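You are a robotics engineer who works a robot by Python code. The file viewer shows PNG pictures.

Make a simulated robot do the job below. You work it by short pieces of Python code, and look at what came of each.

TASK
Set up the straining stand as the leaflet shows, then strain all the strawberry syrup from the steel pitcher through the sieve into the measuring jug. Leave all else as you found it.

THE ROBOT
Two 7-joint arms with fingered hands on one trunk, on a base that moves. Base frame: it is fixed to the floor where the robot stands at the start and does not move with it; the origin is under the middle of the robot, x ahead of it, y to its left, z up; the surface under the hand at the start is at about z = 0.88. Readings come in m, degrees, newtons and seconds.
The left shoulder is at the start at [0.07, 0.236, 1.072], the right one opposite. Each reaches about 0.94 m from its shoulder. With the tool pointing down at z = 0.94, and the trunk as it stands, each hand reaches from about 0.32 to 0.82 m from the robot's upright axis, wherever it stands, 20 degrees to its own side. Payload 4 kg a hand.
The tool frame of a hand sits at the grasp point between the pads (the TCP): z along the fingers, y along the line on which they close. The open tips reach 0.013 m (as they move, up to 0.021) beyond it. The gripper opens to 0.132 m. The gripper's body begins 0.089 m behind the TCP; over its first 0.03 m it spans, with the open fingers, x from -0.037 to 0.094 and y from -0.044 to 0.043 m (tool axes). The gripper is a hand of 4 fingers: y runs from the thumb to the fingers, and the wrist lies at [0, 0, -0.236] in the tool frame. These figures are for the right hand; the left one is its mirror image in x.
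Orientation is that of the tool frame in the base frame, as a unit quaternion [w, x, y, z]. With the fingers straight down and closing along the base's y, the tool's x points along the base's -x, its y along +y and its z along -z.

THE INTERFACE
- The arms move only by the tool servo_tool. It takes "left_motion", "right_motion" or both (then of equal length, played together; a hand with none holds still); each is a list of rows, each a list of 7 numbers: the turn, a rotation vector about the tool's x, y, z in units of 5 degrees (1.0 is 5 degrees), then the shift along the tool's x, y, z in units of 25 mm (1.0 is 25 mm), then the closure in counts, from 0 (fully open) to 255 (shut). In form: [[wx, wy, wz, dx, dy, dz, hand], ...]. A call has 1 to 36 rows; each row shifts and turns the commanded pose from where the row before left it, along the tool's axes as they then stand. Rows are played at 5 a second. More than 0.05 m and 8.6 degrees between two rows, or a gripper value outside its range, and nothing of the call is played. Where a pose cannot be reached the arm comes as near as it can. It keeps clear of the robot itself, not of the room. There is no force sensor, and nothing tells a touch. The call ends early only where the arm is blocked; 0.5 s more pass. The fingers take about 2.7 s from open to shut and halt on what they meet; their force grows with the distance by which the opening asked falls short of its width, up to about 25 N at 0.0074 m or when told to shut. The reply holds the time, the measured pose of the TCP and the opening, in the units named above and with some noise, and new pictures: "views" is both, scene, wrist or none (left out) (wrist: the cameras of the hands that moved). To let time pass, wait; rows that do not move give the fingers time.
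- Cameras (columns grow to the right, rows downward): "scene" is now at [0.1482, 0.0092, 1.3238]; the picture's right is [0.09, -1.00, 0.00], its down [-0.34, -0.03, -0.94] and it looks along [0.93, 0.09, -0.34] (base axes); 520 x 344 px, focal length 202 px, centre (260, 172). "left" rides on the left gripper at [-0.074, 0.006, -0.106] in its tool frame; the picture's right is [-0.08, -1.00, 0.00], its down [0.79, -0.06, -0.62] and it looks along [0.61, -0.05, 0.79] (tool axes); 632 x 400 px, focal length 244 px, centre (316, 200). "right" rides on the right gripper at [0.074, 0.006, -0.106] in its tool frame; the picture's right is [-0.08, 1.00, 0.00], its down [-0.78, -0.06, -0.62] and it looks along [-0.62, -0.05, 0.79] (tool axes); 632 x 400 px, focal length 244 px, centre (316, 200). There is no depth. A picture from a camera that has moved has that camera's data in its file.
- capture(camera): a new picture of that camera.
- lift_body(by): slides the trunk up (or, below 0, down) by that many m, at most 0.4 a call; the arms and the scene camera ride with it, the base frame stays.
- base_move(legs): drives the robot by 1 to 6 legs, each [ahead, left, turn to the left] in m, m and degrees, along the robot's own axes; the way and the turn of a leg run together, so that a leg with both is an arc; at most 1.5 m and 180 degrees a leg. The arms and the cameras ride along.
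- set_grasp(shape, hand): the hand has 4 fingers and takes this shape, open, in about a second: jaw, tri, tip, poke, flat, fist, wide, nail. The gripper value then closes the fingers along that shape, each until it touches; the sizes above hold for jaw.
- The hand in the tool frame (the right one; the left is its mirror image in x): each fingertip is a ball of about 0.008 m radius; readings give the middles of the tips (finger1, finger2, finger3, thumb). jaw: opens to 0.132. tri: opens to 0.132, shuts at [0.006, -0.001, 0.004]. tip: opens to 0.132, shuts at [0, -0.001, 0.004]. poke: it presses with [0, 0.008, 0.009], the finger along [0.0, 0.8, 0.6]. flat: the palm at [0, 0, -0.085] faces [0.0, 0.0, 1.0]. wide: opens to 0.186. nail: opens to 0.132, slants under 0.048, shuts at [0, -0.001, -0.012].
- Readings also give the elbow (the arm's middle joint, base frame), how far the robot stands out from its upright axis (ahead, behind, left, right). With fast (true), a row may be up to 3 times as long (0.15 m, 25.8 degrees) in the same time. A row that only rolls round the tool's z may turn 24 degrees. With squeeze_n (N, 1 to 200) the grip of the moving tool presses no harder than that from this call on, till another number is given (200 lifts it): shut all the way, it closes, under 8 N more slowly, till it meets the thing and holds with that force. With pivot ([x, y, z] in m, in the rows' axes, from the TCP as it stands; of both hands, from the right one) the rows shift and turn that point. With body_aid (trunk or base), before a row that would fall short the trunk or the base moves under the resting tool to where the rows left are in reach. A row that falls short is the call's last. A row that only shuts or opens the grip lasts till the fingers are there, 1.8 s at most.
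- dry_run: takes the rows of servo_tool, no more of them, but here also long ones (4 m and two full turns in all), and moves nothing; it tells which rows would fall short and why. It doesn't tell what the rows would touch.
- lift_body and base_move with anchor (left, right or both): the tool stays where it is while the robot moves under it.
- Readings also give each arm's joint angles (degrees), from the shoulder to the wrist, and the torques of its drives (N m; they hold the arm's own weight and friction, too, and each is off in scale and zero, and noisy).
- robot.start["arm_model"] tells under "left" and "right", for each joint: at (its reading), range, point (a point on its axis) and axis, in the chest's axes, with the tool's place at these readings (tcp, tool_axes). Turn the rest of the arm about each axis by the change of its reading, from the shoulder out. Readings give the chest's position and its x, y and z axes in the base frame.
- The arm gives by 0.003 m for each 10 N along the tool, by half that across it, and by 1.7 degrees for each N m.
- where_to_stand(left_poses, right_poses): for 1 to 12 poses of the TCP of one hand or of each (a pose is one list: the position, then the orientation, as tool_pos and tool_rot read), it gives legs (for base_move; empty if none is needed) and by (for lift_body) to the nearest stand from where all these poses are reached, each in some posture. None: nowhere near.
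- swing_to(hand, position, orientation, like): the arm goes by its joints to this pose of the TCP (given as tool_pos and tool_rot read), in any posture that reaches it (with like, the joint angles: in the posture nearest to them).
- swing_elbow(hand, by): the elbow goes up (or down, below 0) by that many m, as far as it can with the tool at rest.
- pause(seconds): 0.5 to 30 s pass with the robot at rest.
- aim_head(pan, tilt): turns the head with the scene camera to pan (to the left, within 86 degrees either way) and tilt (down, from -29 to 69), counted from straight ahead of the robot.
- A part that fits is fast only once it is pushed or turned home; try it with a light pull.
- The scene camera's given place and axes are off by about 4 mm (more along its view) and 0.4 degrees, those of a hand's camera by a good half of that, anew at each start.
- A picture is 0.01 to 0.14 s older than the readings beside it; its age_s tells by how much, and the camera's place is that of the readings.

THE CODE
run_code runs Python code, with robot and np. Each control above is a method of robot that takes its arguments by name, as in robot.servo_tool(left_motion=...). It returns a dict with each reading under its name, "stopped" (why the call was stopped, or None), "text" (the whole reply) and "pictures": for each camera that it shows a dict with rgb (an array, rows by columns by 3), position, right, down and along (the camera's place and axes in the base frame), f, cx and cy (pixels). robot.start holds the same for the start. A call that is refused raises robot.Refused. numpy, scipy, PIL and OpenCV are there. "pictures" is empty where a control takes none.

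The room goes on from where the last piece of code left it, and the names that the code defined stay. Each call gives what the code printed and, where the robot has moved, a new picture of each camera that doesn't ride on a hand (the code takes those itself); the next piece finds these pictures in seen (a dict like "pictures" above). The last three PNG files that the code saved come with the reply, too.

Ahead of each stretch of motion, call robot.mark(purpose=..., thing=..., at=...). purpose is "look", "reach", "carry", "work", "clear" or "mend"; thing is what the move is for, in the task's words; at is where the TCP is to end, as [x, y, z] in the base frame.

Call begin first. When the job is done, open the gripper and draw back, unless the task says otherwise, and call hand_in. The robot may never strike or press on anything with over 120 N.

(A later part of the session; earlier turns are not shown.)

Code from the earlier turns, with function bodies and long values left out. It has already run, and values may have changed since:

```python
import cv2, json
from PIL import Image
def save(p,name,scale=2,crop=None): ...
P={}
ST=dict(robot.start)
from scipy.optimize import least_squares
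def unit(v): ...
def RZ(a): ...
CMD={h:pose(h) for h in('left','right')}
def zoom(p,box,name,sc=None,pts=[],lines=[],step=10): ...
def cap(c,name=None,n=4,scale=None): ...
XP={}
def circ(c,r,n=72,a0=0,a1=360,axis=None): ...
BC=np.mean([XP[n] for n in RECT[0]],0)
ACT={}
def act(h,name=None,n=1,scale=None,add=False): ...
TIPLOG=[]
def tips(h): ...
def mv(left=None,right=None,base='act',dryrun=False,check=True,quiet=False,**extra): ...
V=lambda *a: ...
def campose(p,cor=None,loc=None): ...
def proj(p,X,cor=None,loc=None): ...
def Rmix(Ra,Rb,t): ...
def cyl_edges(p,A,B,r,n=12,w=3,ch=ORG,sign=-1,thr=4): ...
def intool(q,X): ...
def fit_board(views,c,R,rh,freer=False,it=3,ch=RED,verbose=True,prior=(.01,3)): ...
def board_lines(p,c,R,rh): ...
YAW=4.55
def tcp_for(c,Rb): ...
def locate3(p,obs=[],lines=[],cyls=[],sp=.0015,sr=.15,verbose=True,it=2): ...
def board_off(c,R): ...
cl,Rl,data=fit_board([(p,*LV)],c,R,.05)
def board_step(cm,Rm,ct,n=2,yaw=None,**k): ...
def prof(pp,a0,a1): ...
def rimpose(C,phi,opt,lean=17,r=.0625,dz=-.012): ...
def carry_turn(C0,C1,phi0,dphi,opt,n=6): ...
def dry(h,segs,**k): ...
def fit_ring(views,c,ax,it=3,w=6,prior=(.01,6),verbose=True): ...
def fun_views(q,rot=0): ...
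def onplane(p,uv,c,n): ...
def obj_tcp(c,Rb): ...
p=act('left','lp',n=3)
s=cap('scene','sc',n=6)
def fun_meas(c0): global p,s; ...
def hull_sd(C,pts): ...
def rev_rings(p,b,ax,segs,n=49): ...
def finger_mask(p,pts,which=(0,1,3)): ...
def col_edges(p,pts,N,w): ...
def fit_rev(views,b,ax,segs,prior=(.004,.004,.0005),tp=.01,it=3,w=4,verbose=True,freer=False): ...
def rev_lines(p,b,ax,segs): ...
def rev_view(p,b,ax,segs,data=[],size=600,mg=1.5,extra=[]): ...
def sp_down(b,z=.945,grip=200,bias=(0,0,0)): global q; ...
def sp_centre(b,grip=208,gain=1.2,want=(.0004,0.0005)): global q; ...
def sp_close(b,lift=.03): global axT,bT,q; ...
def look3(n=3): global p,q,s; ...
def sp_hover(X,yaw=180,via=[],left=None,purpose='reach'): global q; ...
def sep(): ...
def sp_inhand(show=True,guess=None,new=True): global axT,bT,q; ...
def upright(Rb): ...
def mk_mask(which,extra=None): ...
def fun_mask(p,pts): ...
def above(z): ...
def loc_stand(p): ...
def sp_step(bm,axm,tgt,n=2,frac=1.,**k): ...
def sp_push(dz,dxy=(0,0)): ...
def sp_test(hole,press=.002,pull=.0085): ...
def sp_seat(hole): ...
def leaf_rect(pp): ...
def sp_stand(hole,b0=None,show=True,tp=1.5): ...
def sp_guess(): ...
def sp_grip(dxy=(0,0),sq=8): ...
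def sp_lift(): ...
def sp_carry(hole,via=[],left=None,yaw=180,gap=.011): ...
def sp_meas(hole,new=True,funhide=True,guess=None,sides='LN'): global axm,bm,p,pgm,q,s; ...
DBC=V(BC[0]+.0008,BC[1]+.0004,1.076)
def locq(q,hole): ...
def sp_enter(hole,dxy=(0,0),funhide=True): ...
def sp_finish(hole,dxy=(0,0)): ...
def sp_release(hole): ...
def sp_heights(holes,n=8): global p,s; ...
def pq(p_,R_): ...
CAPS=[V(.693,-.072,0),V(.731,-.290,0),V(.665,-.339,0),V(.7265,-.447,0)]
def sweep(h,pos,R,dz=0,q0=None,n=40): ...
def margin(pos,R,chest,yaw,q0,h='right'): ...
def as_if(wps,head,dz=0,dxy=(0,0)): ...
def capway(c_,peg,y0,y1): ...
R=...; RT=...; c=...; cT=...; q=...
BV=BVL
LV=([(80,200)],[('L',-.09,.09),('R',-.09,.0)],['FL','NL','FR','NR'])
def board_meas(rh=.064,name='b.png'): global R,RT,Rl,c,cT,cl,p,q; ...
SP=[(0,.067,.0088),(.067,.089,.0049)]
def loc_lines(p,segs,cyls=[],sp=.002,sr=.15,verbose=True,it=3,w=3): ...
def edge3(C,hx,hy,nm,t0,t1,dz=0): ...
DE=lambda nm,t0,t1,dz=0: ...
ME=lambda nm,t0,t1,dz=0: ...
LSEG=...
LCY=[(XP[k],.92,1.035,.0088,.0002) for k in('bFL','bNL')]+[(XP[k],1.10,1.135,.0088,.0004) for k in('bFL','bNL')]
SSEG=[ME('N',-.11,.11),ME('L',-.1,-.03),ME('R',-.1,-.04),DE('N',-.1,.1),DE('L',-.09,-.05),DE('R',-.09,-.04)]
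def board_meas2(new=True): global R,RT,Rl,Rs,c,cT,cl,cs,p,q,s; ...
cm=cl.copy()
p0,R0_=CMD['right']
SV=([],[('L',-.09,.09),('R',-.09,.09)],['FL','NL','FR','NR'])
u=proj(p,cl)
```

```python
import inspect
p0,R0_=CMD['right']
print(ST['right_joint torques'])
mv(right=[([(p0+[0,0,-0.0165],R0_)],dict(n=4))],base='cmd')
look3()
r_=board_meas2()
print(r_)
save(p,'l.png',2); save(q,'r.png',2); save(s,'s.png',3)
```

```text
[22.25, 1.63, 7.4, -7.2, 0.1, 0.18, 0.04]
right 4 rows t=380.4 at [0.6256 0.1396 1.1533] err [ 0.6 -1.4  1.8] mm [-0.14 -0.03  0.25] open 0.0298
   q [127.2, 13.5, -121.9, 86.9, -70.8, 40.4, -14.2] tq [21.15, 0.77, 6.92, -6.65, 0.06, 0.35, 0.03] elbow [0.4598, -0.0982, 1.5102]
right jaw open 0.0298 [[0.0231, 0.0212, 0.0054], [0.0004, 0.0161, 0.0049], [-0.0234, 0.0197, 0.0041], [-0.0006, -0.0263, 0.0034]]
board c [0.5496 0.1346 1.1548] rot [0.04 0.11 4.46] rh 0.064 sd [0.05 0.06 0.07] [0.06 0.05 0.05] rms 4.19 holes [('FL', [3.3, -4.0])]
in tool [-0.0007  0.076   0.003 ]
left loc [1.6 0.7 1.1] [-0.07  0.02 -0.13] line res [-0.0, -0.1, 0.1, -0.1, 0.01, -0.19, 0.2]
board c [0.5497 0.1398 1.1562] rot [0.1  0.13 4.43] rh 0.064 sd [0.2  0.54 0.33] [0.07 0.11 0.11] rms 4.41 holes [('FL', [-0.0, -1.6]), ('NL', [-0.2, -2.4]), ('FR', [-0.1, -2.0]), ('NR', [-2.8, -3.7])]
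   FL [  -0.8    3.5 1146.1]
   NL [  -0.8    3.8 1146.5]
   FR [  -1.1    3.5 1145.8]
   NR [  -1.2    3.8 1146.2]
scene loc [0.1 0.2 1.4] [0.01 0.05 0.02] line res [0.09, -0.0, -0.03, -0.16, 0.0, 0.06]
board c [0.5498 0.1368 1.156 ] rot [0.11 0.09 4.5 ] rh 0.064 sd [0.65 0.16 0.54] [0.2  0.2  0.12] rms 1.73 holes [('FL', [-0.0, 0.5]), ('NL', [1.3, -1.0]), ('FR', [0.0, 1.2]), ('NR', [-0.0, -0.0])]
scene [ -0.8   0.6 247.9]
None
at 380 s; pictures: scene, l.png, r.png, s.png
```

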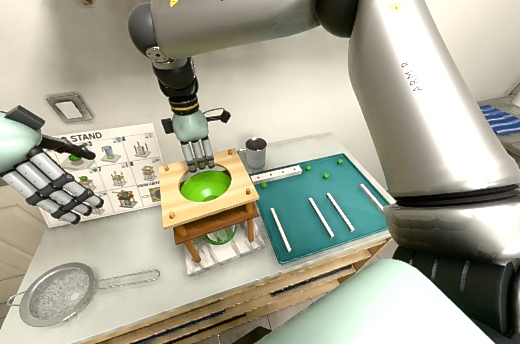

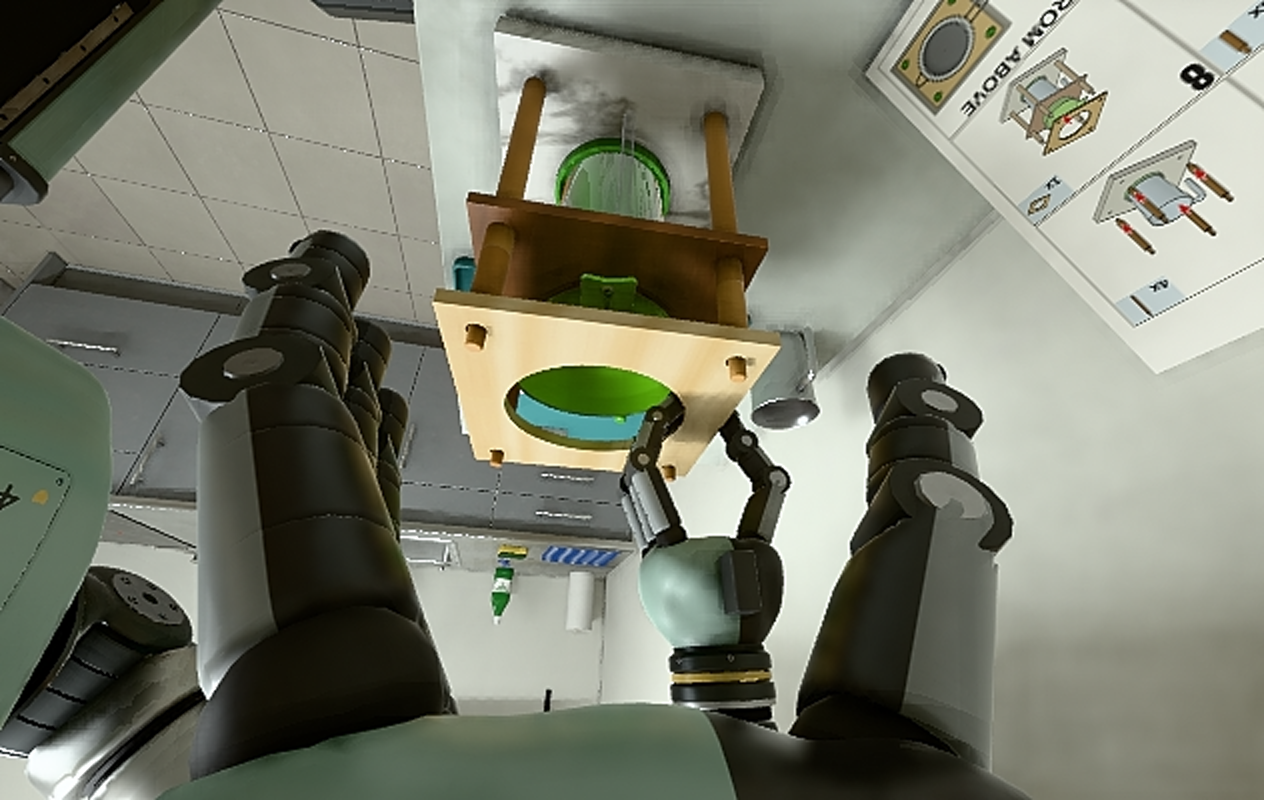

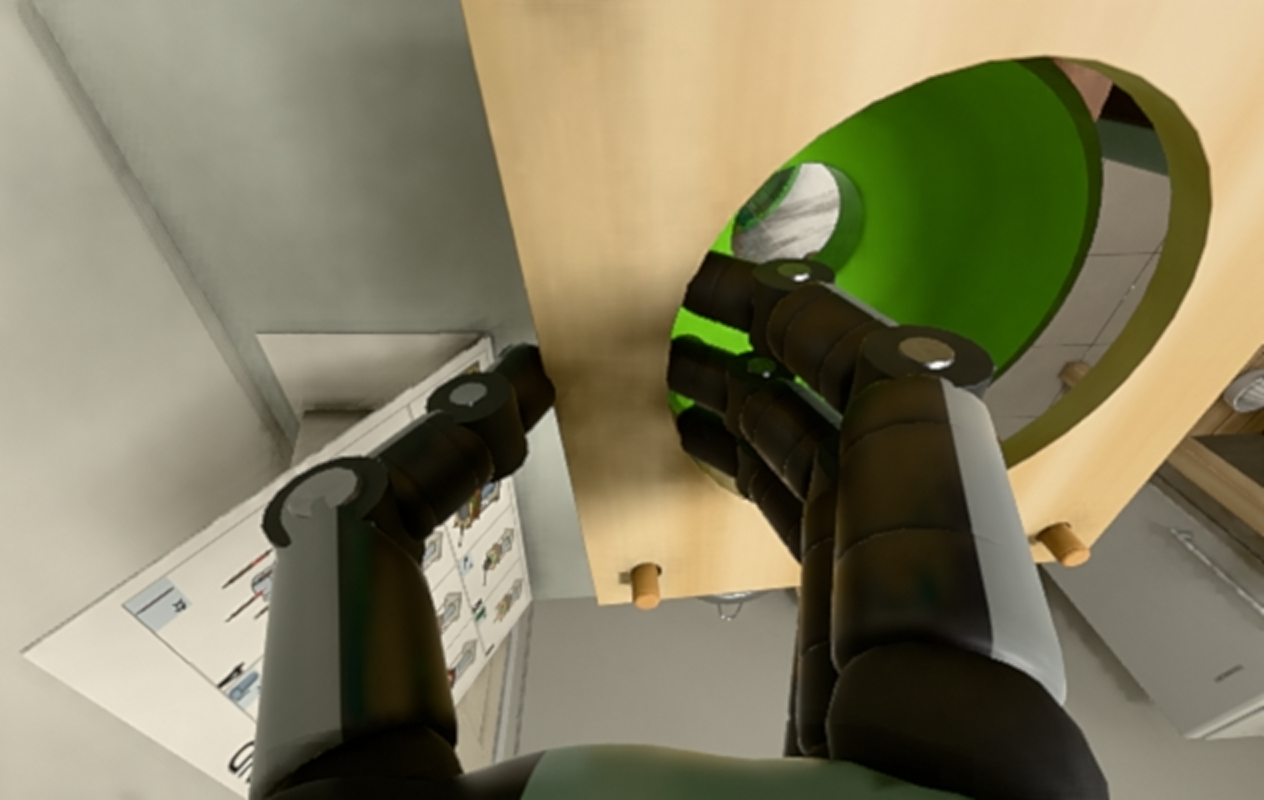

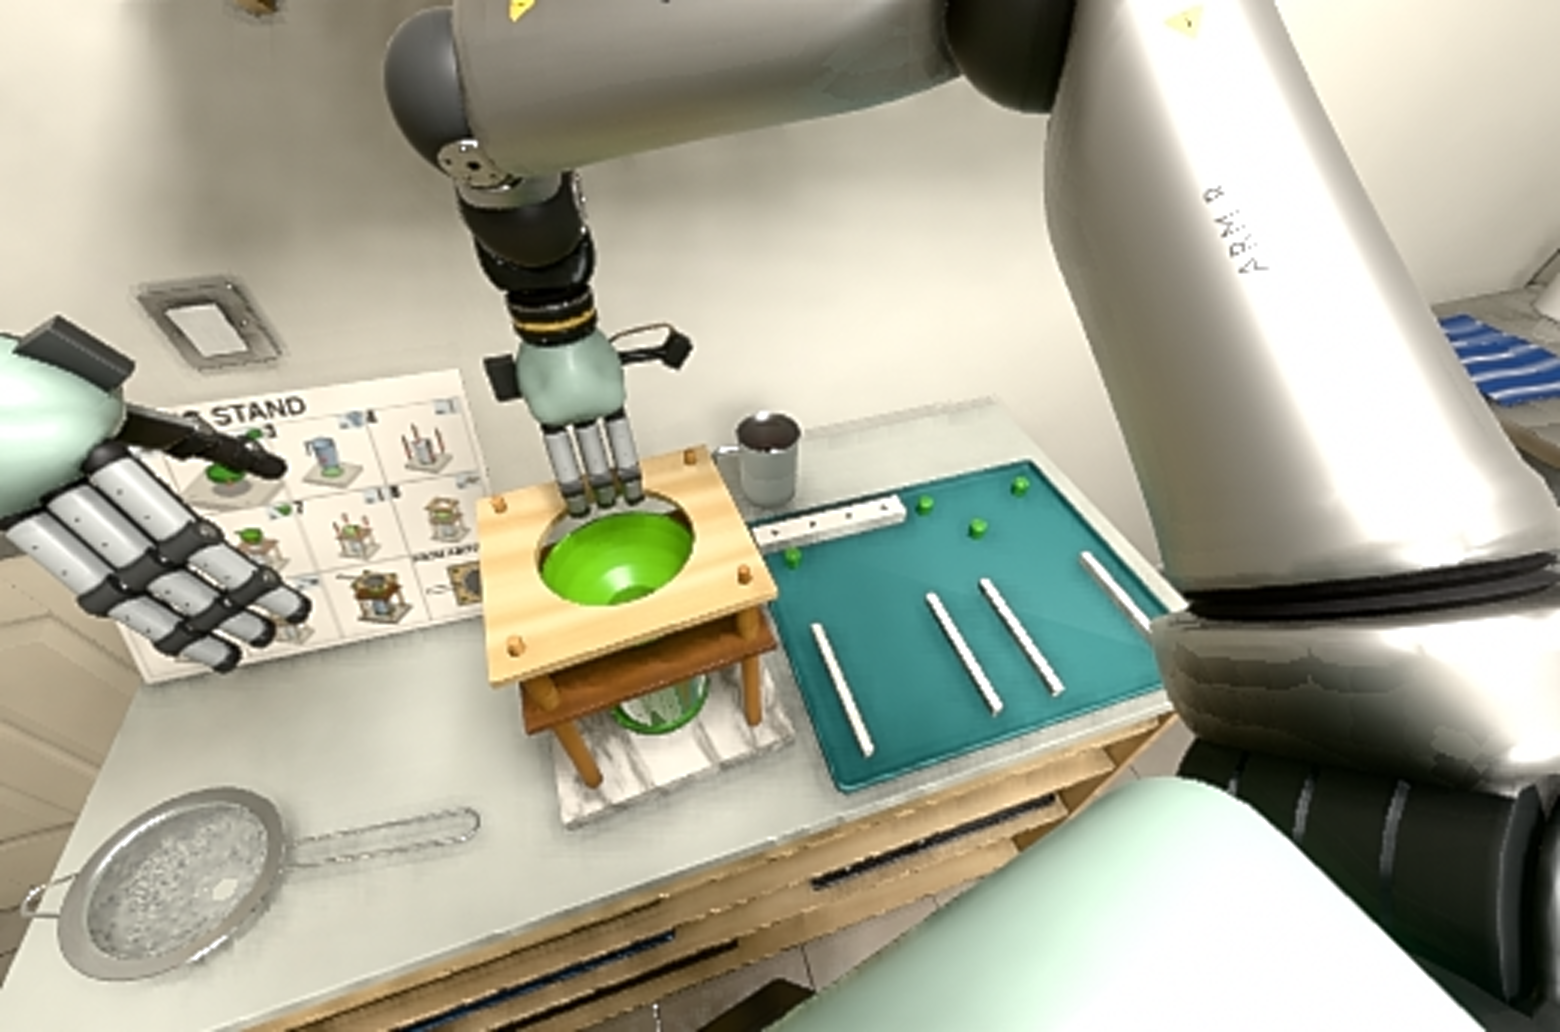

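```python
p0,R0_=CMD['right']
mv(right=[([(p0+[0,0,-0.003],R0_)],dict(n=2))],base='cmd')
board_meas2()
```

```text
right 2 rows t=381.0 at [0.6244 0.1397 1.152 ] err [-0.5 -1.3  3.5] mm [-0.21 -0.04  0.21] open 0.0298
   q [127.1, 13.4, -121.9, 86.7, -70.7, 40.3, -14.3] tq [18.11, 0.07, 6.11, -5.38, 0.33, 0.23, 0.04] elbow [0.4638, -0.0978, 1.5108]
right jaw open 0.0298 [[0.0231, 0.0212, 0.0054], [0.0004, 0.0161, 0.0049], [-0.0234, 0.0197, 0.0041], [-0.0006, -0.0263, 0.0034]]
board c [0.5486 0.1346 1.1539] rot [0.01 0.08 4.48] rh 0.064 sd [0.05 0.06 0.08] [0.06 0.05 0.06] rms 4.25 holes [('FL', [3.3, -3.8])]
in tool [-0.0005  0.076   0.0026]
left loc [1.9 0.9 1.2] [-0.09  0.04 -0.17] line res [-0.01, -0.04, 0.1, -0.09, 0.01, -0.2, 0.11]
board c [0.5499 0.14   1.1562] rot [0.02 0.05 4.53] rh 0.064 sd [0.2  0.53 0.33] [0.08 0.12 0.13] rms 4.35 holes [('FL', [-0.0, -1.9]), ('NL', [-0.5, -2.5]), ('FR', [-0.1, -1.8]), ('NR', [-2.7, -3.4])]
   FL [  -0.7    3.8 1146.2]
   NL [  -0.7    3.9 1146.3]
   FR [  -0.8    3.9 1146.1]
   NR [  -0.8    3.9 1146.2]
scene loc [0.1 0.  1.1] [0.02 0.05 0.02] line res [0.11, 0.08, 0.02, -0.11, -0.1, 0.02]
board c [0.5498 0.1368 1.1557] rot [0.03 0.   4.53] rh 0.064 sd [0.68 0.17 0.56] [0.2  0.2  0.12] rms 1.77 holes [('FL', [-0.0, 0.6]), ('NL', [1.2, -1.0]), ('FR', [-0.0, 1.3]), ('NR', [0.1, -0.0])]
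scene [ -0.8   0.6 247.6]
at 381 s; pictures: scene, b.png
```

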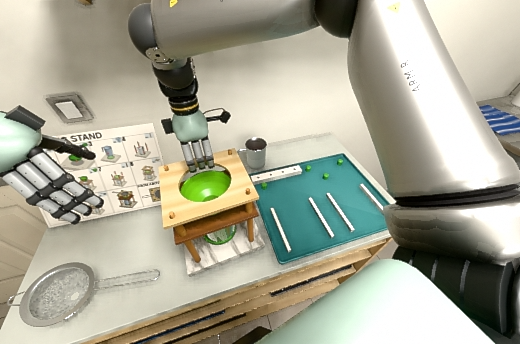

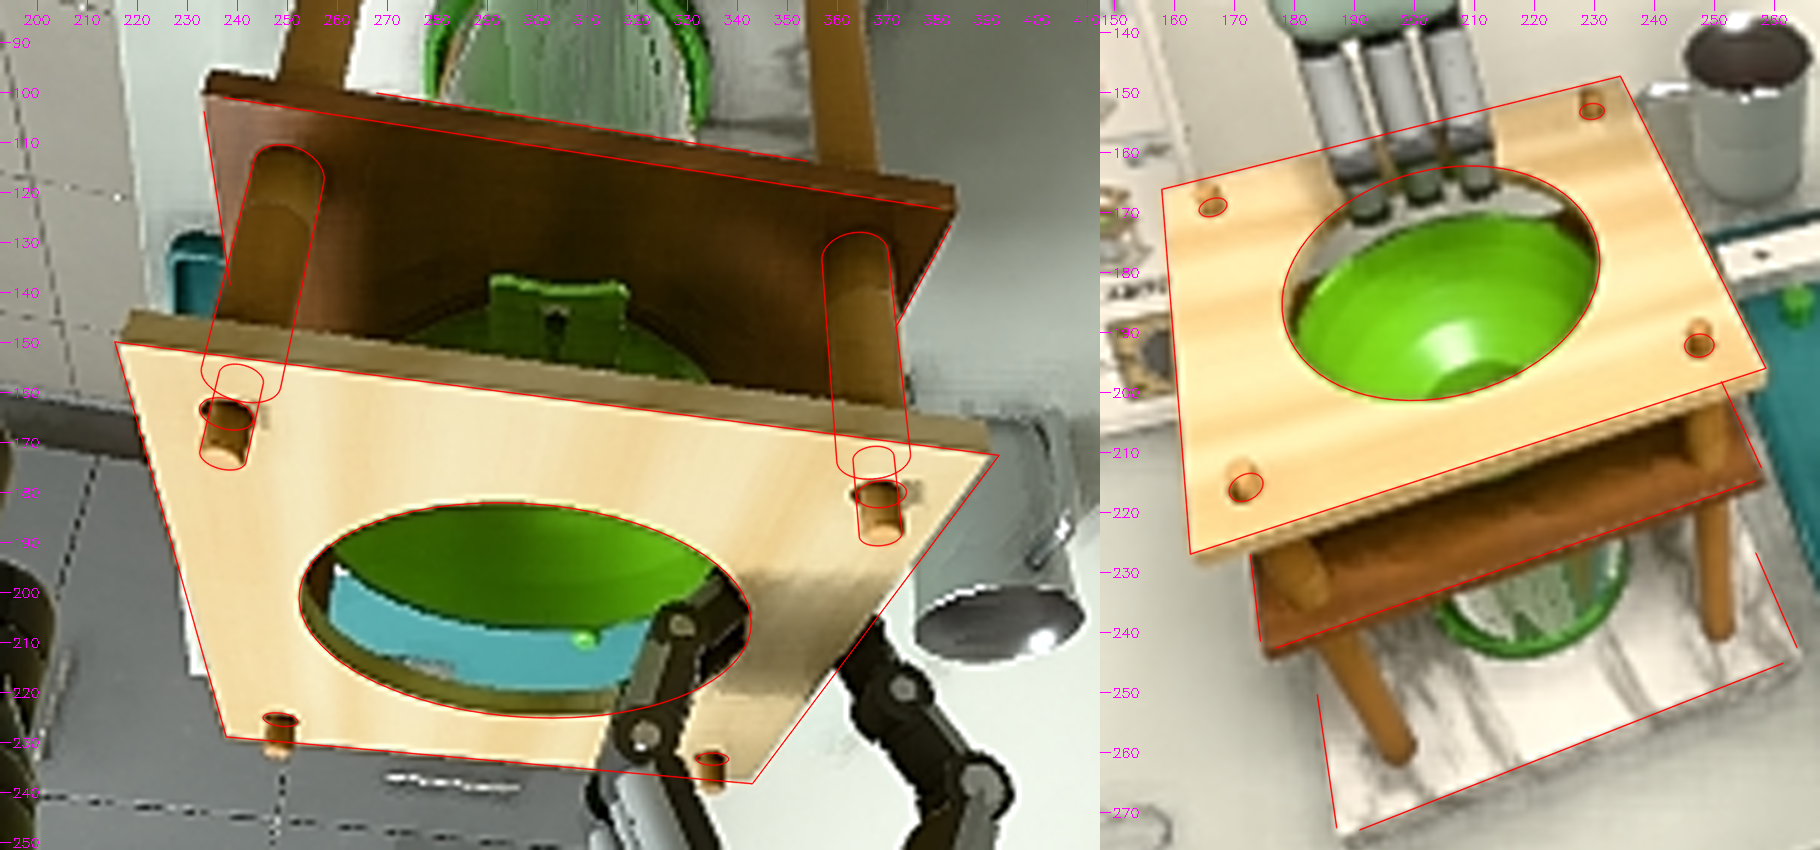

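```python
save(P['leaf'],'leaf.png',3)
best=[]
for k,pp in P.items():
    if not isinstance(pp,dict) or 'rgb' not in pp or 'cam' not in pp: continue
    o,M=campose(pp)
    for i,c_ in enumerate(CAPS):
        X=c_+[0,0,.9]; d=(X-o)@M[:,2]
        if d<=0.02: continue
        u=proj(pp,X); H,W=pp['rgb'].shape[:2]
        if 15<u[0]<W-15 and 15<u[1]<H-15: best.append((pp['f']/d,k,i,u))
best.sort(key=lambda x:-x[0])
ims=[]
for sc_,k,i,u in best[:18]:
    print(k,i,round(sc_),u)
    hw=sc_*.025
    ims.append(cv2.resize(zoom(P[k],(u[0]-hw,u[1]-hw,u[0]+hw,u[1]+hw),None,10),(300,300)))
Image.fromarray(np.vstack([np.hstack(ims[i*6:i*6+6]) for i in range(3)])).save('caps.png')
```

```text
right4b 0 1612 [441.6109 239.7417]
right5 2 1567 [ 17.7703 122.0237]
right4 0 1541 [435.8115 232.5556]
right4b 1 1540 [ 95.6013 252.8575]
right3 2 1513 [ 33.0219 120.9054]
right4 1 1473 [104.9222 244.7159]
funpre 1 1389 [419.0237  87.9675]
right5 0 1268 [406.526  195.9099]
right3 0 1232 [408.0297 193.0275]
right5 1 1222 [133.2309 207.649 ]
right3 1 1189 [142.0675 204.476 ]
rightg 1 1167 [314.3901  23.5205]
left3 0 1098 [91.4164 98.8348]
right16 0 1022 [355.5366  81.8308]
funpre 0 926 [494.9355 277.3608]
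right15 0 900 [354.7576  74.2643]
left2 0 885 [130.1654  80.85  ]
qm84 0 839 [400.9888  18.5312]
at 381 s; pictures: leaf.png, caps.png
```

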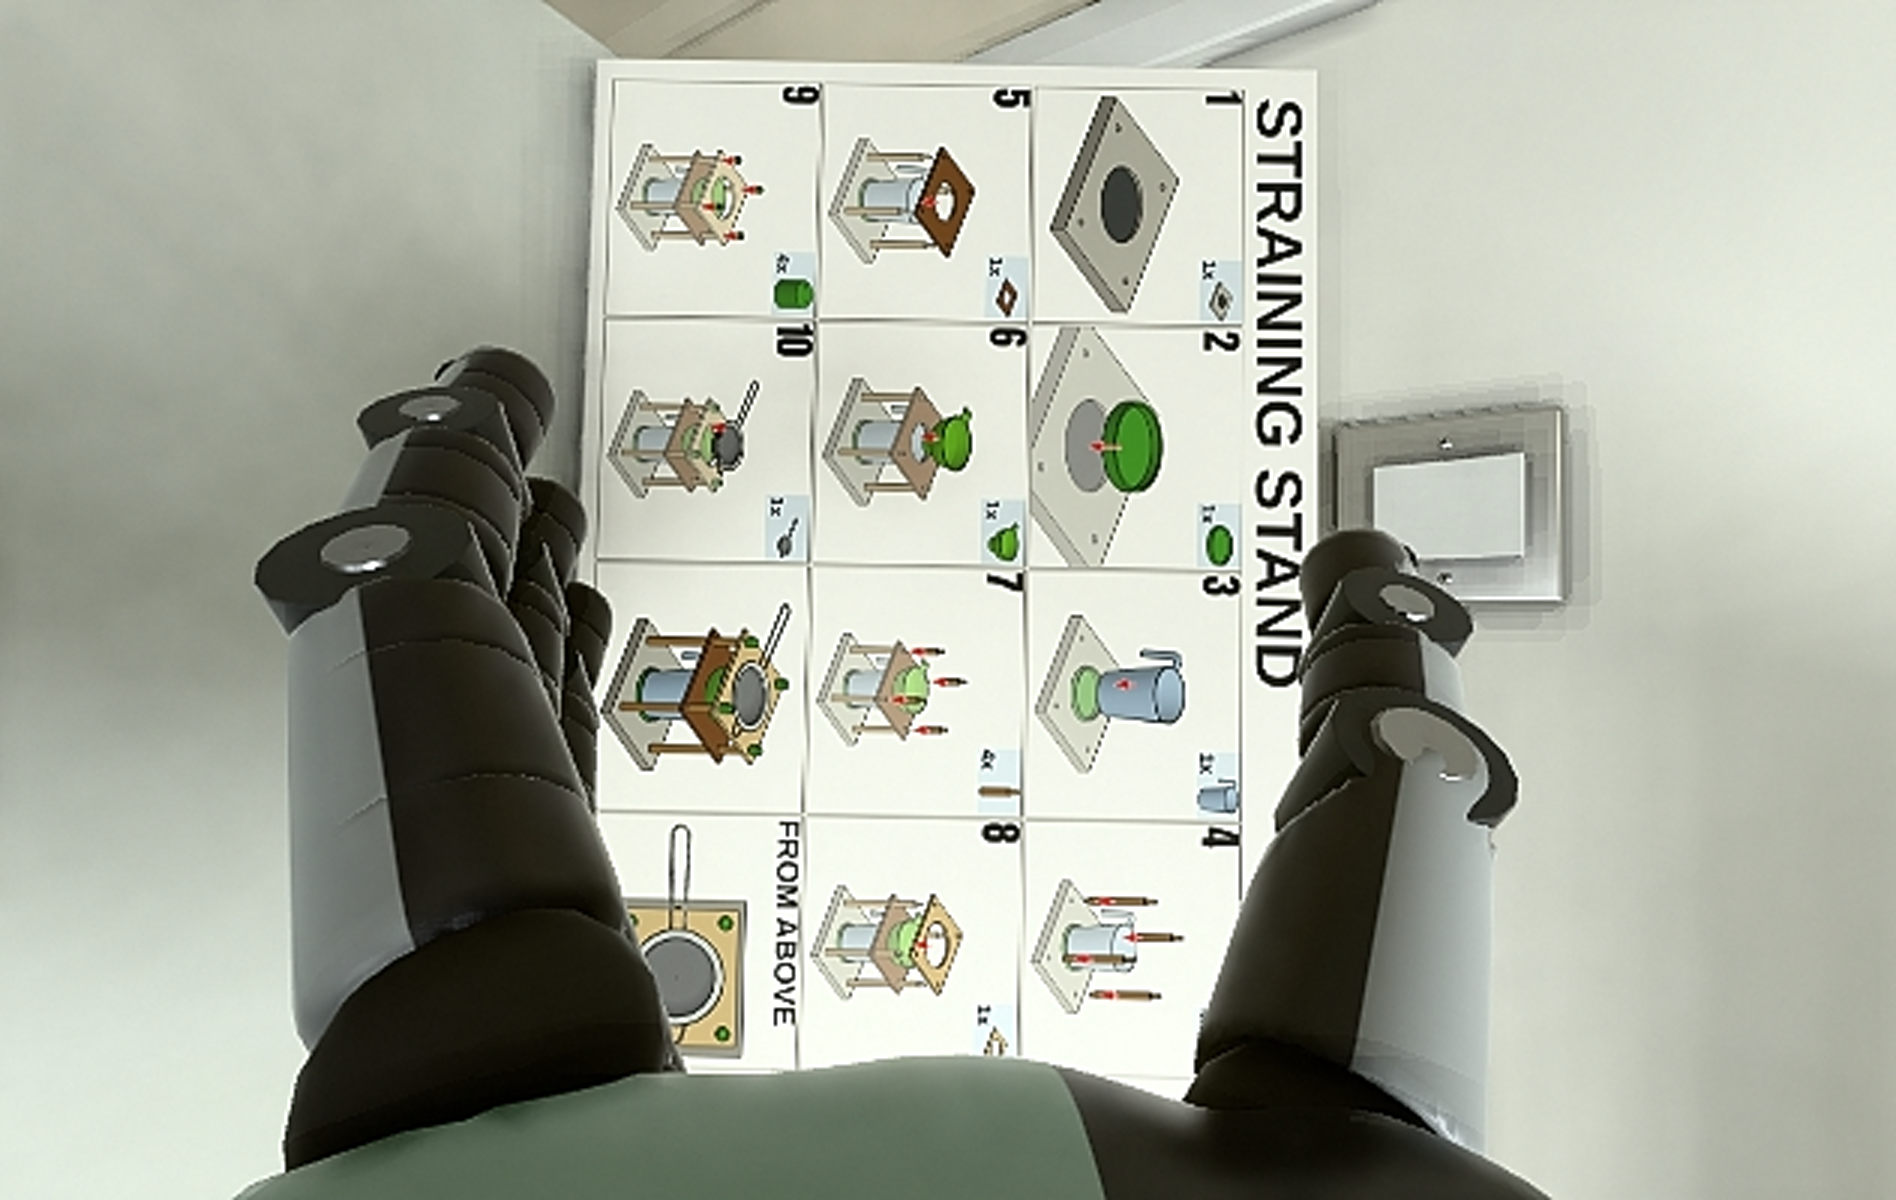

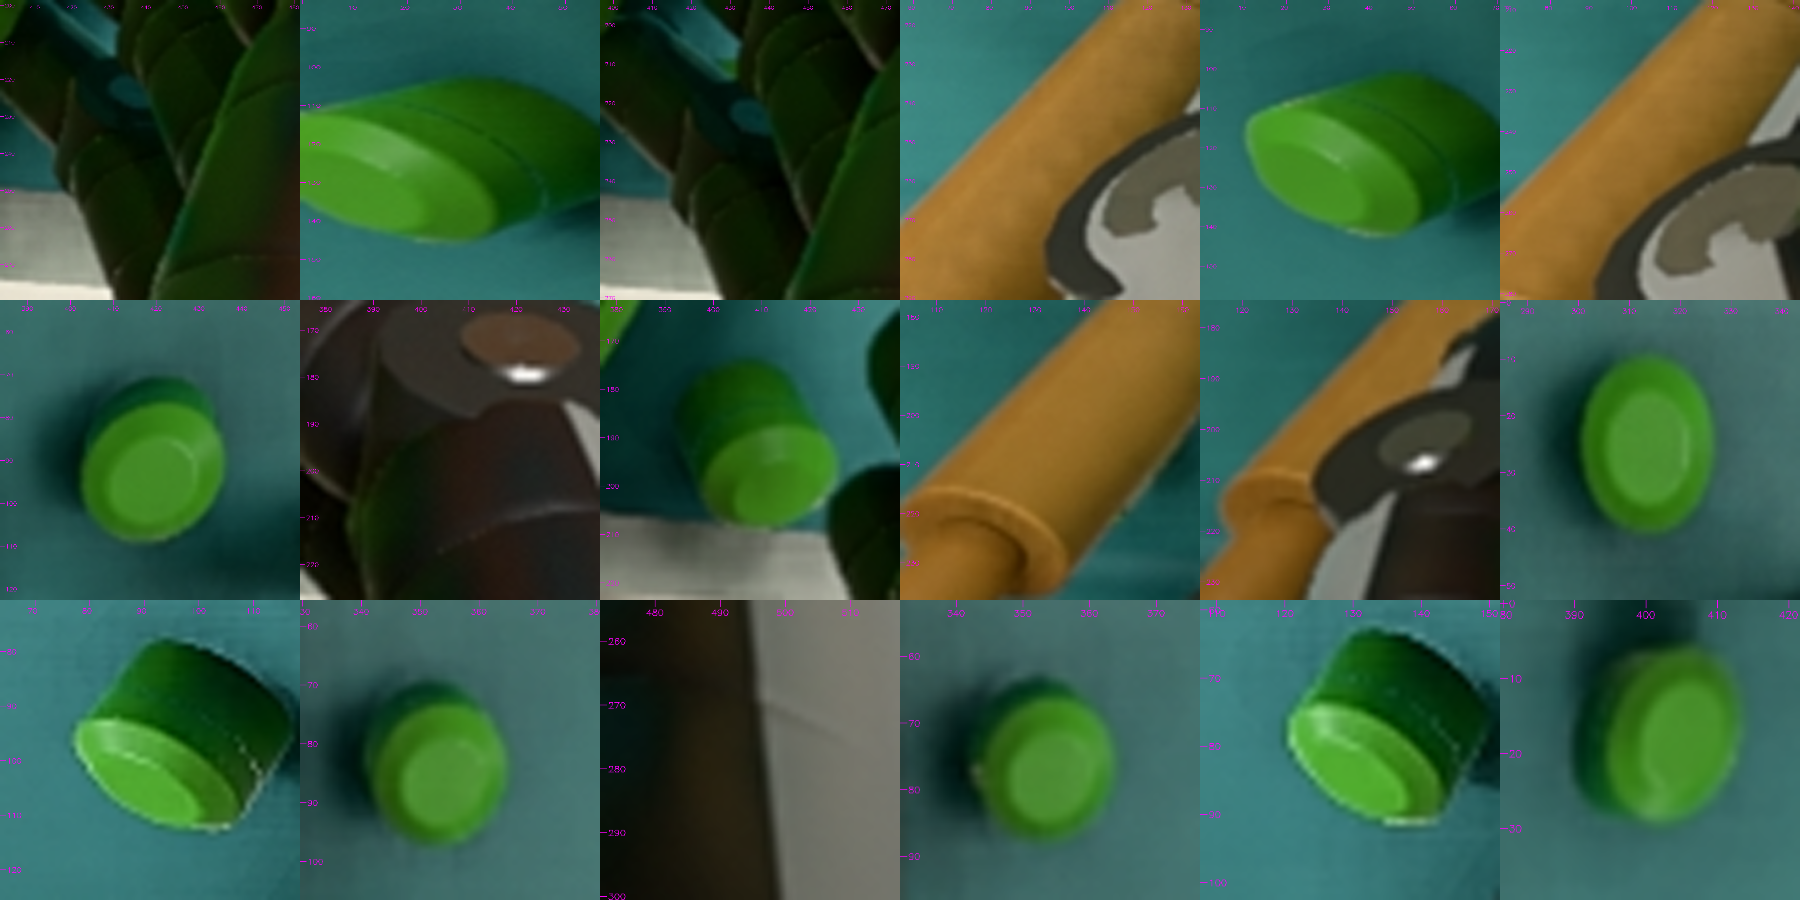

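```python
def capseg(r,h,ch=.003,r1=None): return [(0,h-ch,r),(h-ch,h,r,r1 or r*.66)]
def gmask(pp,u,hw):
    im=pp['rgb'].astype(float); return im[...,1]-im[...,2]
res=[]
for r in (.009,.0095,.010,.0105,.011):
  for h in (.020,.022,.024,.026):
    tot=0
    for k,i in (('right3',0),('left3',0),('left2',0),('right16',0),('funpre',1),('right3',2)):
        pp=P[k]
        try:
            import io,contextlib
            b,ax,data=fit_rev([(pp,None)],CAPS[i]+[0,0,.887],V(0,0,1),capseg(r,h),w=4,verbose=False,prior=(.004,.004,.0002),it=3)
            E=data[0][2]; d=np.min([hull_sd(C,E)[0] for C in rev_rings(pp,b,ax,capseg(r,h))],0); tot+=np.mean(np.minimum(np.abs(d),1))
        except Exception as e: print(e)
    res.append((tot,r,h))
res.sort(); print(res[:6])
_,r,h=res[0]; ims=[]
for k,i in (('right3',0),('left3',0),('left2',0),('right16',0),('funpre',1),('right3',2)):
    pp=P[k]; b,ax,data=fit_rev([(pp,None)],CAPS[i]+[0,0,.887],V(0,0,1),capseg(r,h),w=4,prior=(.004,.004,.0002),it=3)
    ims.append(rev_view(pp,b,ax,capseg(r,h),data,600))
Image.fromarray(np.vstack([np.hstack(ims[:3]),np.hstack(ims[3:])])).save('a.png')
```

```text
numpy/_core/fromnumeric.py:3860: RuntimeWarning: Mean of empty slice.
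  return _methods._mean(a, axis=axis, dtype=dtype,
numpy/_core/_methods.py:144: RuntimeWarning: invalid value encountered in scalar divide
  ret = ret.dtype.type(ret / rcount)
[(np.float64(2.0183642383431852), 0.0105, 0.026), (np.float64(2.0425860404431795), 0.0105, 0.02), (np.float64(2.0537253161025295), 0.0105, 0.024), (np.float64(2.1356881330572364), 0.011, 0.022), (np.float64(2.176955500976839), 0.0105, 0.022), (np.float64(2.292573133949435), 0.011, 0.024)]
rev b [ 0.6937 -0.071   0.887 ] tilt [ 0. -0.] sd [0.24 0.19 0.2 ] [0.01 0.01] bias [0.21] n [48] rms 0.69
rev b [ 0.6958 -0.0666  0.887 ] tilt [-0. -0.] sd [0.08 0.38 0.2 ] [0.01 0.01] bias [-0.02] n [54] rms 0.86
rev b [ 0.6955 -0.0747  0.887 ] tilt [0. 0.] sd [0.14 0.52 0.2 ] [0.01 0.01] bias [0.08] n [37] rms 1.64
rev b [ 0.696  -0.0702  0.887 ] tilt [-0.  0.] sd [0.16 0.23 0.2 ] [0.01 0.01] bias [0.25] n [31] rms 0.34
rev b [ 0.7316 -0.2885  0.887 ] tilt [0. 0.] sd [0.09 0.19 0.2 ] [0.01 0.01] bias [0.02] n [33] rms 0.42
rev b [ 0.666 -0.335  0.887] tilt [-0. -0.] sd [0.16 0.3  0.2 ] [0.01 0.01] bias [0.47] n [54] rms 0.82
at 381 s; pictures: a.png
```

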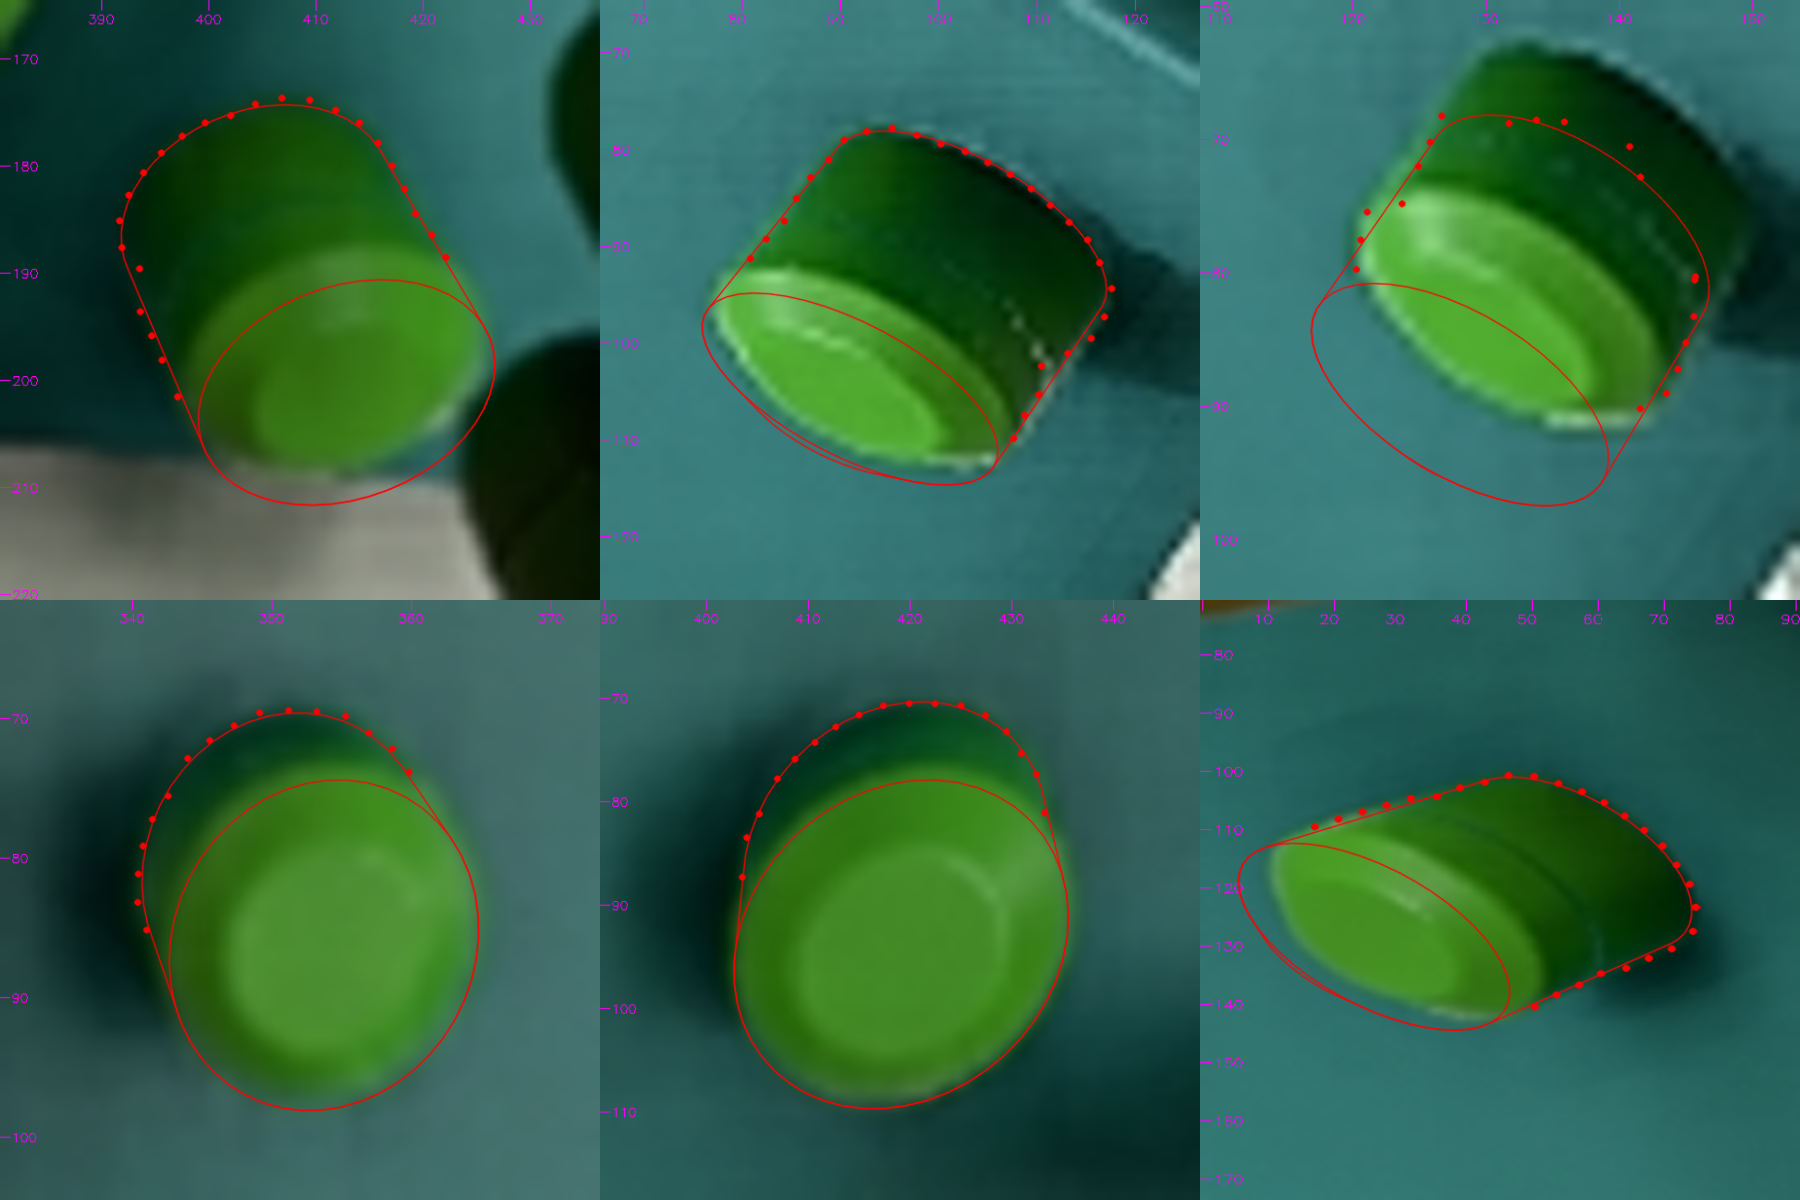

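```python
def rev_rings(p,b,ax,segs,n=49):
    E=circ(V(0,0,0),1.,n,axis=ax)[:-1]; out=[]
    for s in segs:
        if s[0]=='P': out.append(proj(p,np.concatenate([b+ax*h+E*r for h,r in s[1]])))
        else: out.append(proj(p,np.r_[b+ax*s[0]+E*s[2],b+ax*s[1]+E*(s[3] if len(s)>3 else s[2])]))
    return out
def capseg(r,h,ch=.003,r1=None,z0=0): return [('P',[(z0,r),(z0+h-ch,r),(z0+h,r1 or r*.63)])]
res=[]; KK=(('right3',0),('left3',0),('right16',0),('funpre',1),('right3',2),('rightg',1))
for r in (.0102,.0105,.0108,.011,.0113):
  for h in (.021,.022,.023,.024):
    tot=0
    for k,i in KK:
        pp=P[k]
        b,ax,data=fit_rev([(pp,None)],CAPS[i]+[0.001,0.002,.887],V(0,0,1),capseg(r,h),w=4,verbose=False,prior=(.004,.004,.0002),it=3)
        E=data[0][2]; d=np.min([hull_sd(C,E)[0] for C in rev_rings(pp,b,ax,capseg(r,h))],0); tot+=np.mean(np.minimum(np.abs(d),1))
    res.append((round(tot,2),r,h))
res.sort(); print(res[:8])
_,r,h=res[0]; ims=[]
for k,i in KK:
    pp=P[k]; b,ax,data=fit_rev([(pp,None)],CAPS[i]+[0.001,0.002,.887],V(0,0,1),capseg(r,h),w=4,prior=(.004,.004,.0002),it=3)
    ims.append(rev_view(pp,b,ax,capseg(r,h),data,600,extra=[proj(pp,circ(b+[0,0,h-.003],r,49)),proj(pp,circ(b+[0,0,h],r*.63,49)),proj(pp,circ(b+[0,0,.012],r,49))]))
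Image.fromarray(np.vstack([np.hstack(ims[:3]),np.hstack(ims[3:])])).save('a.png')
```

```text
[(np.float64(1.77), 0.0108, 0.021), (np.float64(1.77), 0.0108, 0.023), (np.float64(1.81), 0.011, 0.021), (np.float64(1.83), 0.0105, 0.024), (np.float64(1.84), 0.0108, 0.024), (np.float64(1.9), 0.0108, 0.022), (np.float64(2.22), 0.011, 0.022), (np.float64(2.29), 0.0105, 0.023)]
rev b [ 0.6939 -0.0708  0.887 ] tilt [-0.  0.] sd [0.18 0.16 0.2 ] [0.01 0.01] bias [0.06] n [79] rms 0.77
rev b [ 0.6955 -0.0674  0.887 ] tilt [-0.  0.] sd [0.14 0.35 0.2 ] [0.01 0.01] bias [0.18] n [66] rms 1.28
rev b [ 0.6958 -0.0701  0.887 ] tilt [-0. -0.] sd [0.1  0.11 0.2 ] [0.01 0.01] bias [0.04] n [80] rms 0.33
rev b [ 0.7316 -0.2878  0.887 ] tilt [-0.  0.] sd [0.08 0.1  0.2 ] [0.01 0.01] bias [0.24] n [89] rms 0.49
rev b [ 0.666  -0.3351  0.887 ] tilt [-0. -0.] sd [0.13 0.26 0.2 ] [0.01 0.01] bias [0.15] n [72] rms 0.84
rev b [ 0.7319 -0.2889  0.887 ] tilt [-0. -0.] sd [0.08 0.08 0.2 ] [0.01 0.01] bias [0.05] n [90] rms 0.34
at 381 s; pictures: a.png
```

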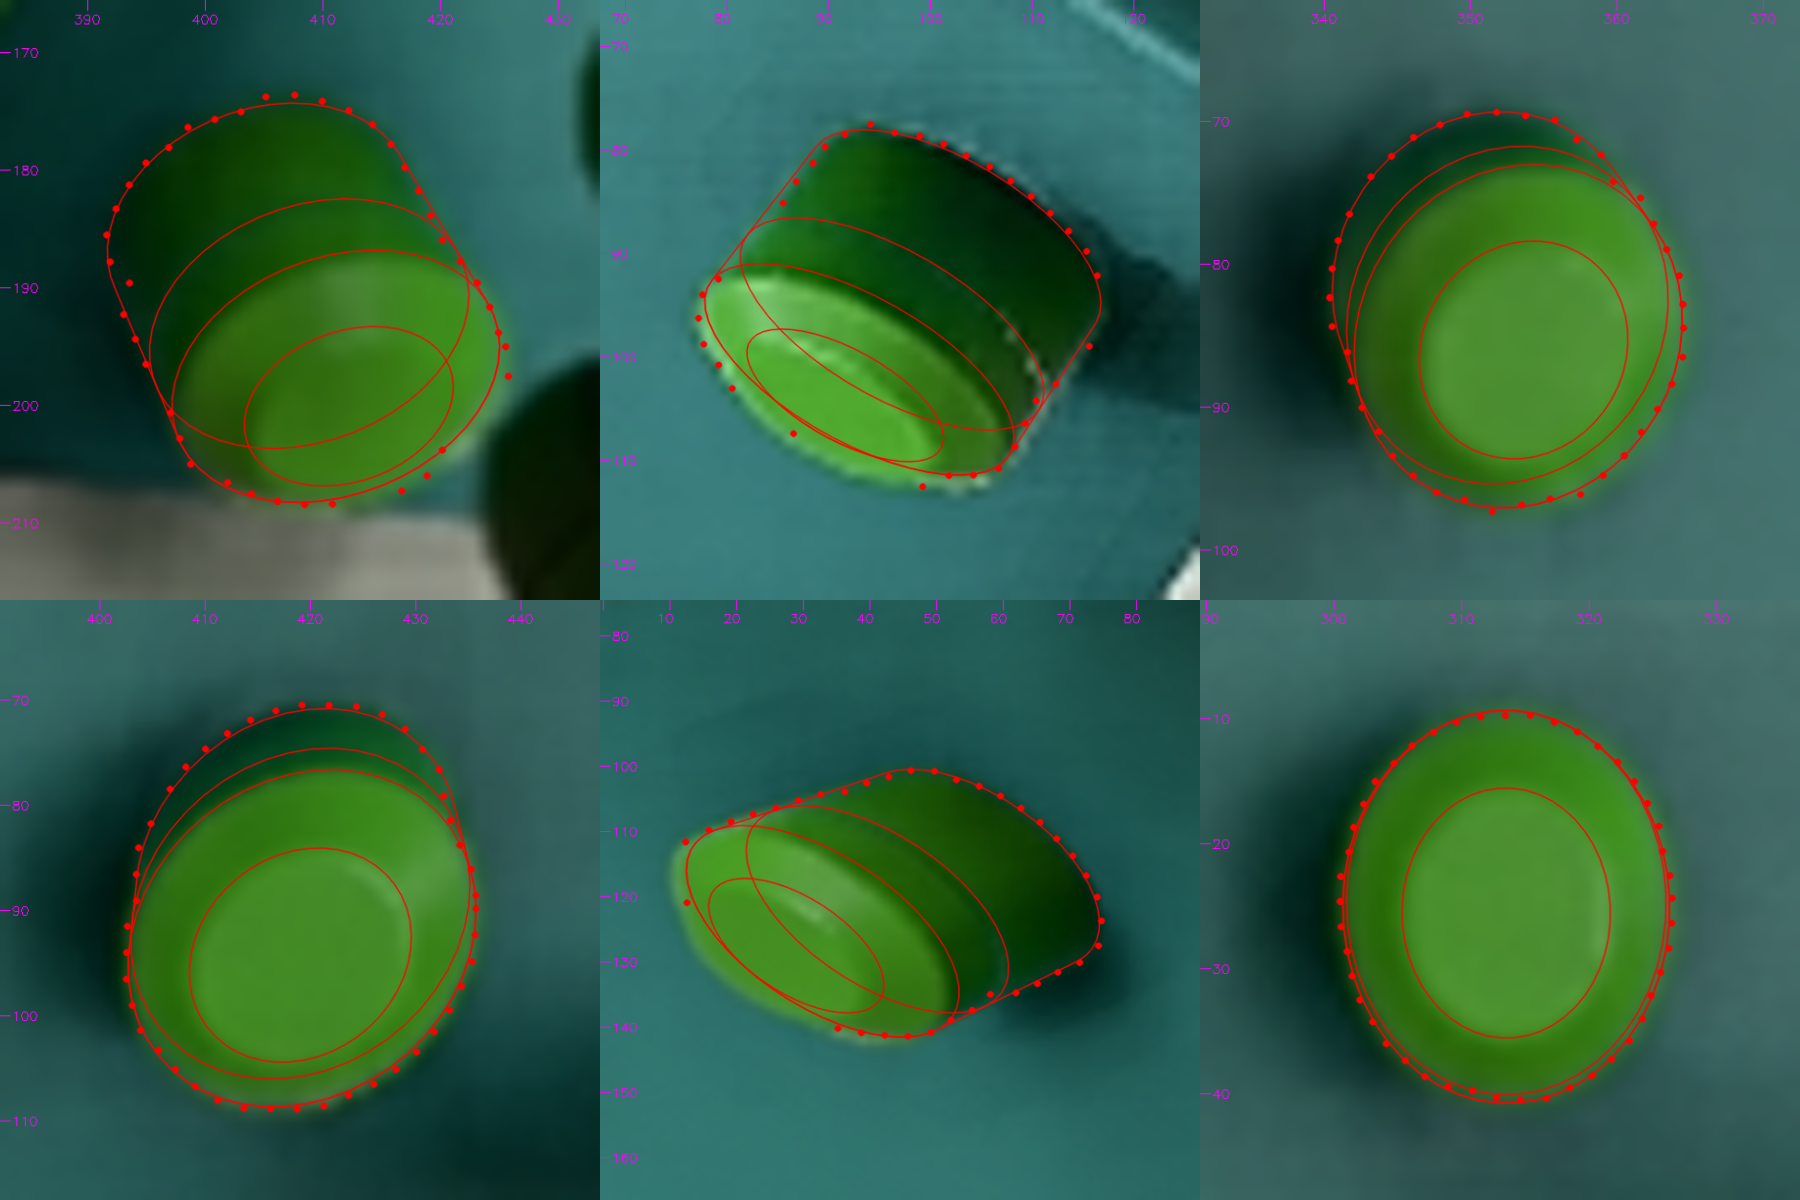

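```python
CR,CH=.0108,.023; CS=capseg(CR,CH,.004,.007)
seen_=set()
for h,sh,g,o,T in TIPLOG:
    key=(h,sh,int(o*200))
    if key in seen_ or h!='right': continue
    seen_.add(key); print(sh,round(g),o,(T*1000).round(1).tolist())
pp=P['right16']; 
L=[proj(pp,V(.72,-.03,.906)[None]+np.array([[0,0,0],[.035,0,0],[.035,-.22,0],[0,-.22,0],[0,0,0]]))]
zoom(pp,(150,0,500,250),'a.png',4,lines=L,step=20)
pp=P['right3']; 
L=[proj(pp,V(.72,-.03,.906)[None]+np.array([[0,0,0],[.035,0,0],[.035,-.22,0],[0,-.22,0],[0,0,0]]))]
zoom(pp,(100,100,632,350),'b.png',3,lines=L,step=20);
```

```text
jaw 14 0.1267 [[22.7, 70.5, 5.9], [0.2, 71.4, 6.3], [-22.4, 71.2, 5.9], [-0.1, -72.3, 4.6]]
jaw 255 0.0999 [[23.1, 52.7, 5.0], [0.0, 59.7, 5.4], [-23.4, 51.6, 4.8], [-0.7, -65.9, 2.9]]
jaw 255 0.071 [[22.5, 37.9, 6.8], [0.1, 46.4, 5.3], [-22.7, 37.3, 5.9], [-0.1, -47.0, 3.6]]
jaw 255 0.1006 [[23.3, 53.8, 4.1], [-0.2, 59.2, 5.4], [-22.6, 52.7, 4.7], [0.2, -66.8, 4.3]]
tri 170 0.0534 [[23.4, 31.0, 5.0], [0.3, 31.2, 6.0], [-22.9, 103.1, -11.6], [0.1, -40.2, 3.9]]
tri 255 0.0097 [[23.1, 6.8, 4.6], [0.0, 16.2, 6.1], [-22.8, 102.2, -11.8], [0.6, -16.8, 3.3]]
tri 170 0.0445 [[22.6, 29.6, 4.8], [-0.1, 29.9, 4.7], [-22.8, 102.1, -11.5], [0.2, -32.2, 2.7]]
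tri 233 0.013 [[23.0, 4.0, 0.7], [0.0, 16.8, 5.1], [-23.8, 89.9, -2.2], [0.3, -12.5, 1.5]]
tri 0 0.11 [[22.6, 67.6, 6.0], [0.0, 67.3, 5.1], [-22.3, 102.5, -12.1], [-0.2, -67.6, 3.7]]
jaw 160 0.0484 [[23.0, 32.9, 6.4], [-0.2, 33.5, 6.1], [-22.9, 32.9, 4.3], [-0.5, -32.7, 2.9]]
jaw 170 0.0434 [[23.2, 29.3, 5.1], [0.0, 29.9, 6.5], [-22.5, 30.4, 5.6], [0.5, -30.7, 4.2]]
jaw 185 0.0377 [[22.7, 27.5, 5.0], [0.3, 26.0, 5.2], [-22.7, 26.3, 4.2], [0.5, -28.6, 3.7]]
jaw 255 0.0128 [[23.3, 11.3, 5.6], [-0.5, 11.3, 4.8], [-23.3, 9.5, 4.7], [-0.6, -16.4, 3.2]]
jaw 255 0.0 [[22.8, -6.6, 0.0], [0.4, 9.3, 5.8], [-22.9, -5.3, 0.8], [0.0, -2.4, -0.1]]
jaw 200 0.0296 [[22.7, 23.0, 5.1], [-0.4, 23.1, 5.0], [-22.0, 22.6, 5.2], [0.7, -21.7, 2.2]]
jaw 255 0.006 [[23.1, 4.8, 6.0], [0.4, 17.0, 5.9], [-22.7, 8.5, 3.9], [-0.4, -15.7, 4.0]]
jaw 170 0.0309 [[23.9, 20.3, 4.6], [0.3, 30.3, 5.6], [-23.3, 22.0, 4.5], [0.4, -24.9, 3.7]]
jaw 122 0.0693 [[22.7, 43.1, 4.5], [0.4, 43.4, 5.3], [-23.3, 42.7, 6.8], [0.2, -44.6, 4.1]]
jaw 140 0.058 [[22.8, 36.7, 5.2], [0.6, 37.4, 5.4], [-23.4, 37.3, 4.3], [-0.2, -39.0, 2.7]]
jaw 152 0.0544 [[23.1, 36.2, 4.4], [0.1, 34.9, 6.1], [-22.3, 34.9, 4.8], [-0.4, -35.8, 2.8]]
a.png origin 150 0 scale 4
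b.png origin 100 100 scale 3
at 381 s; pictures: a.png, b.png
```

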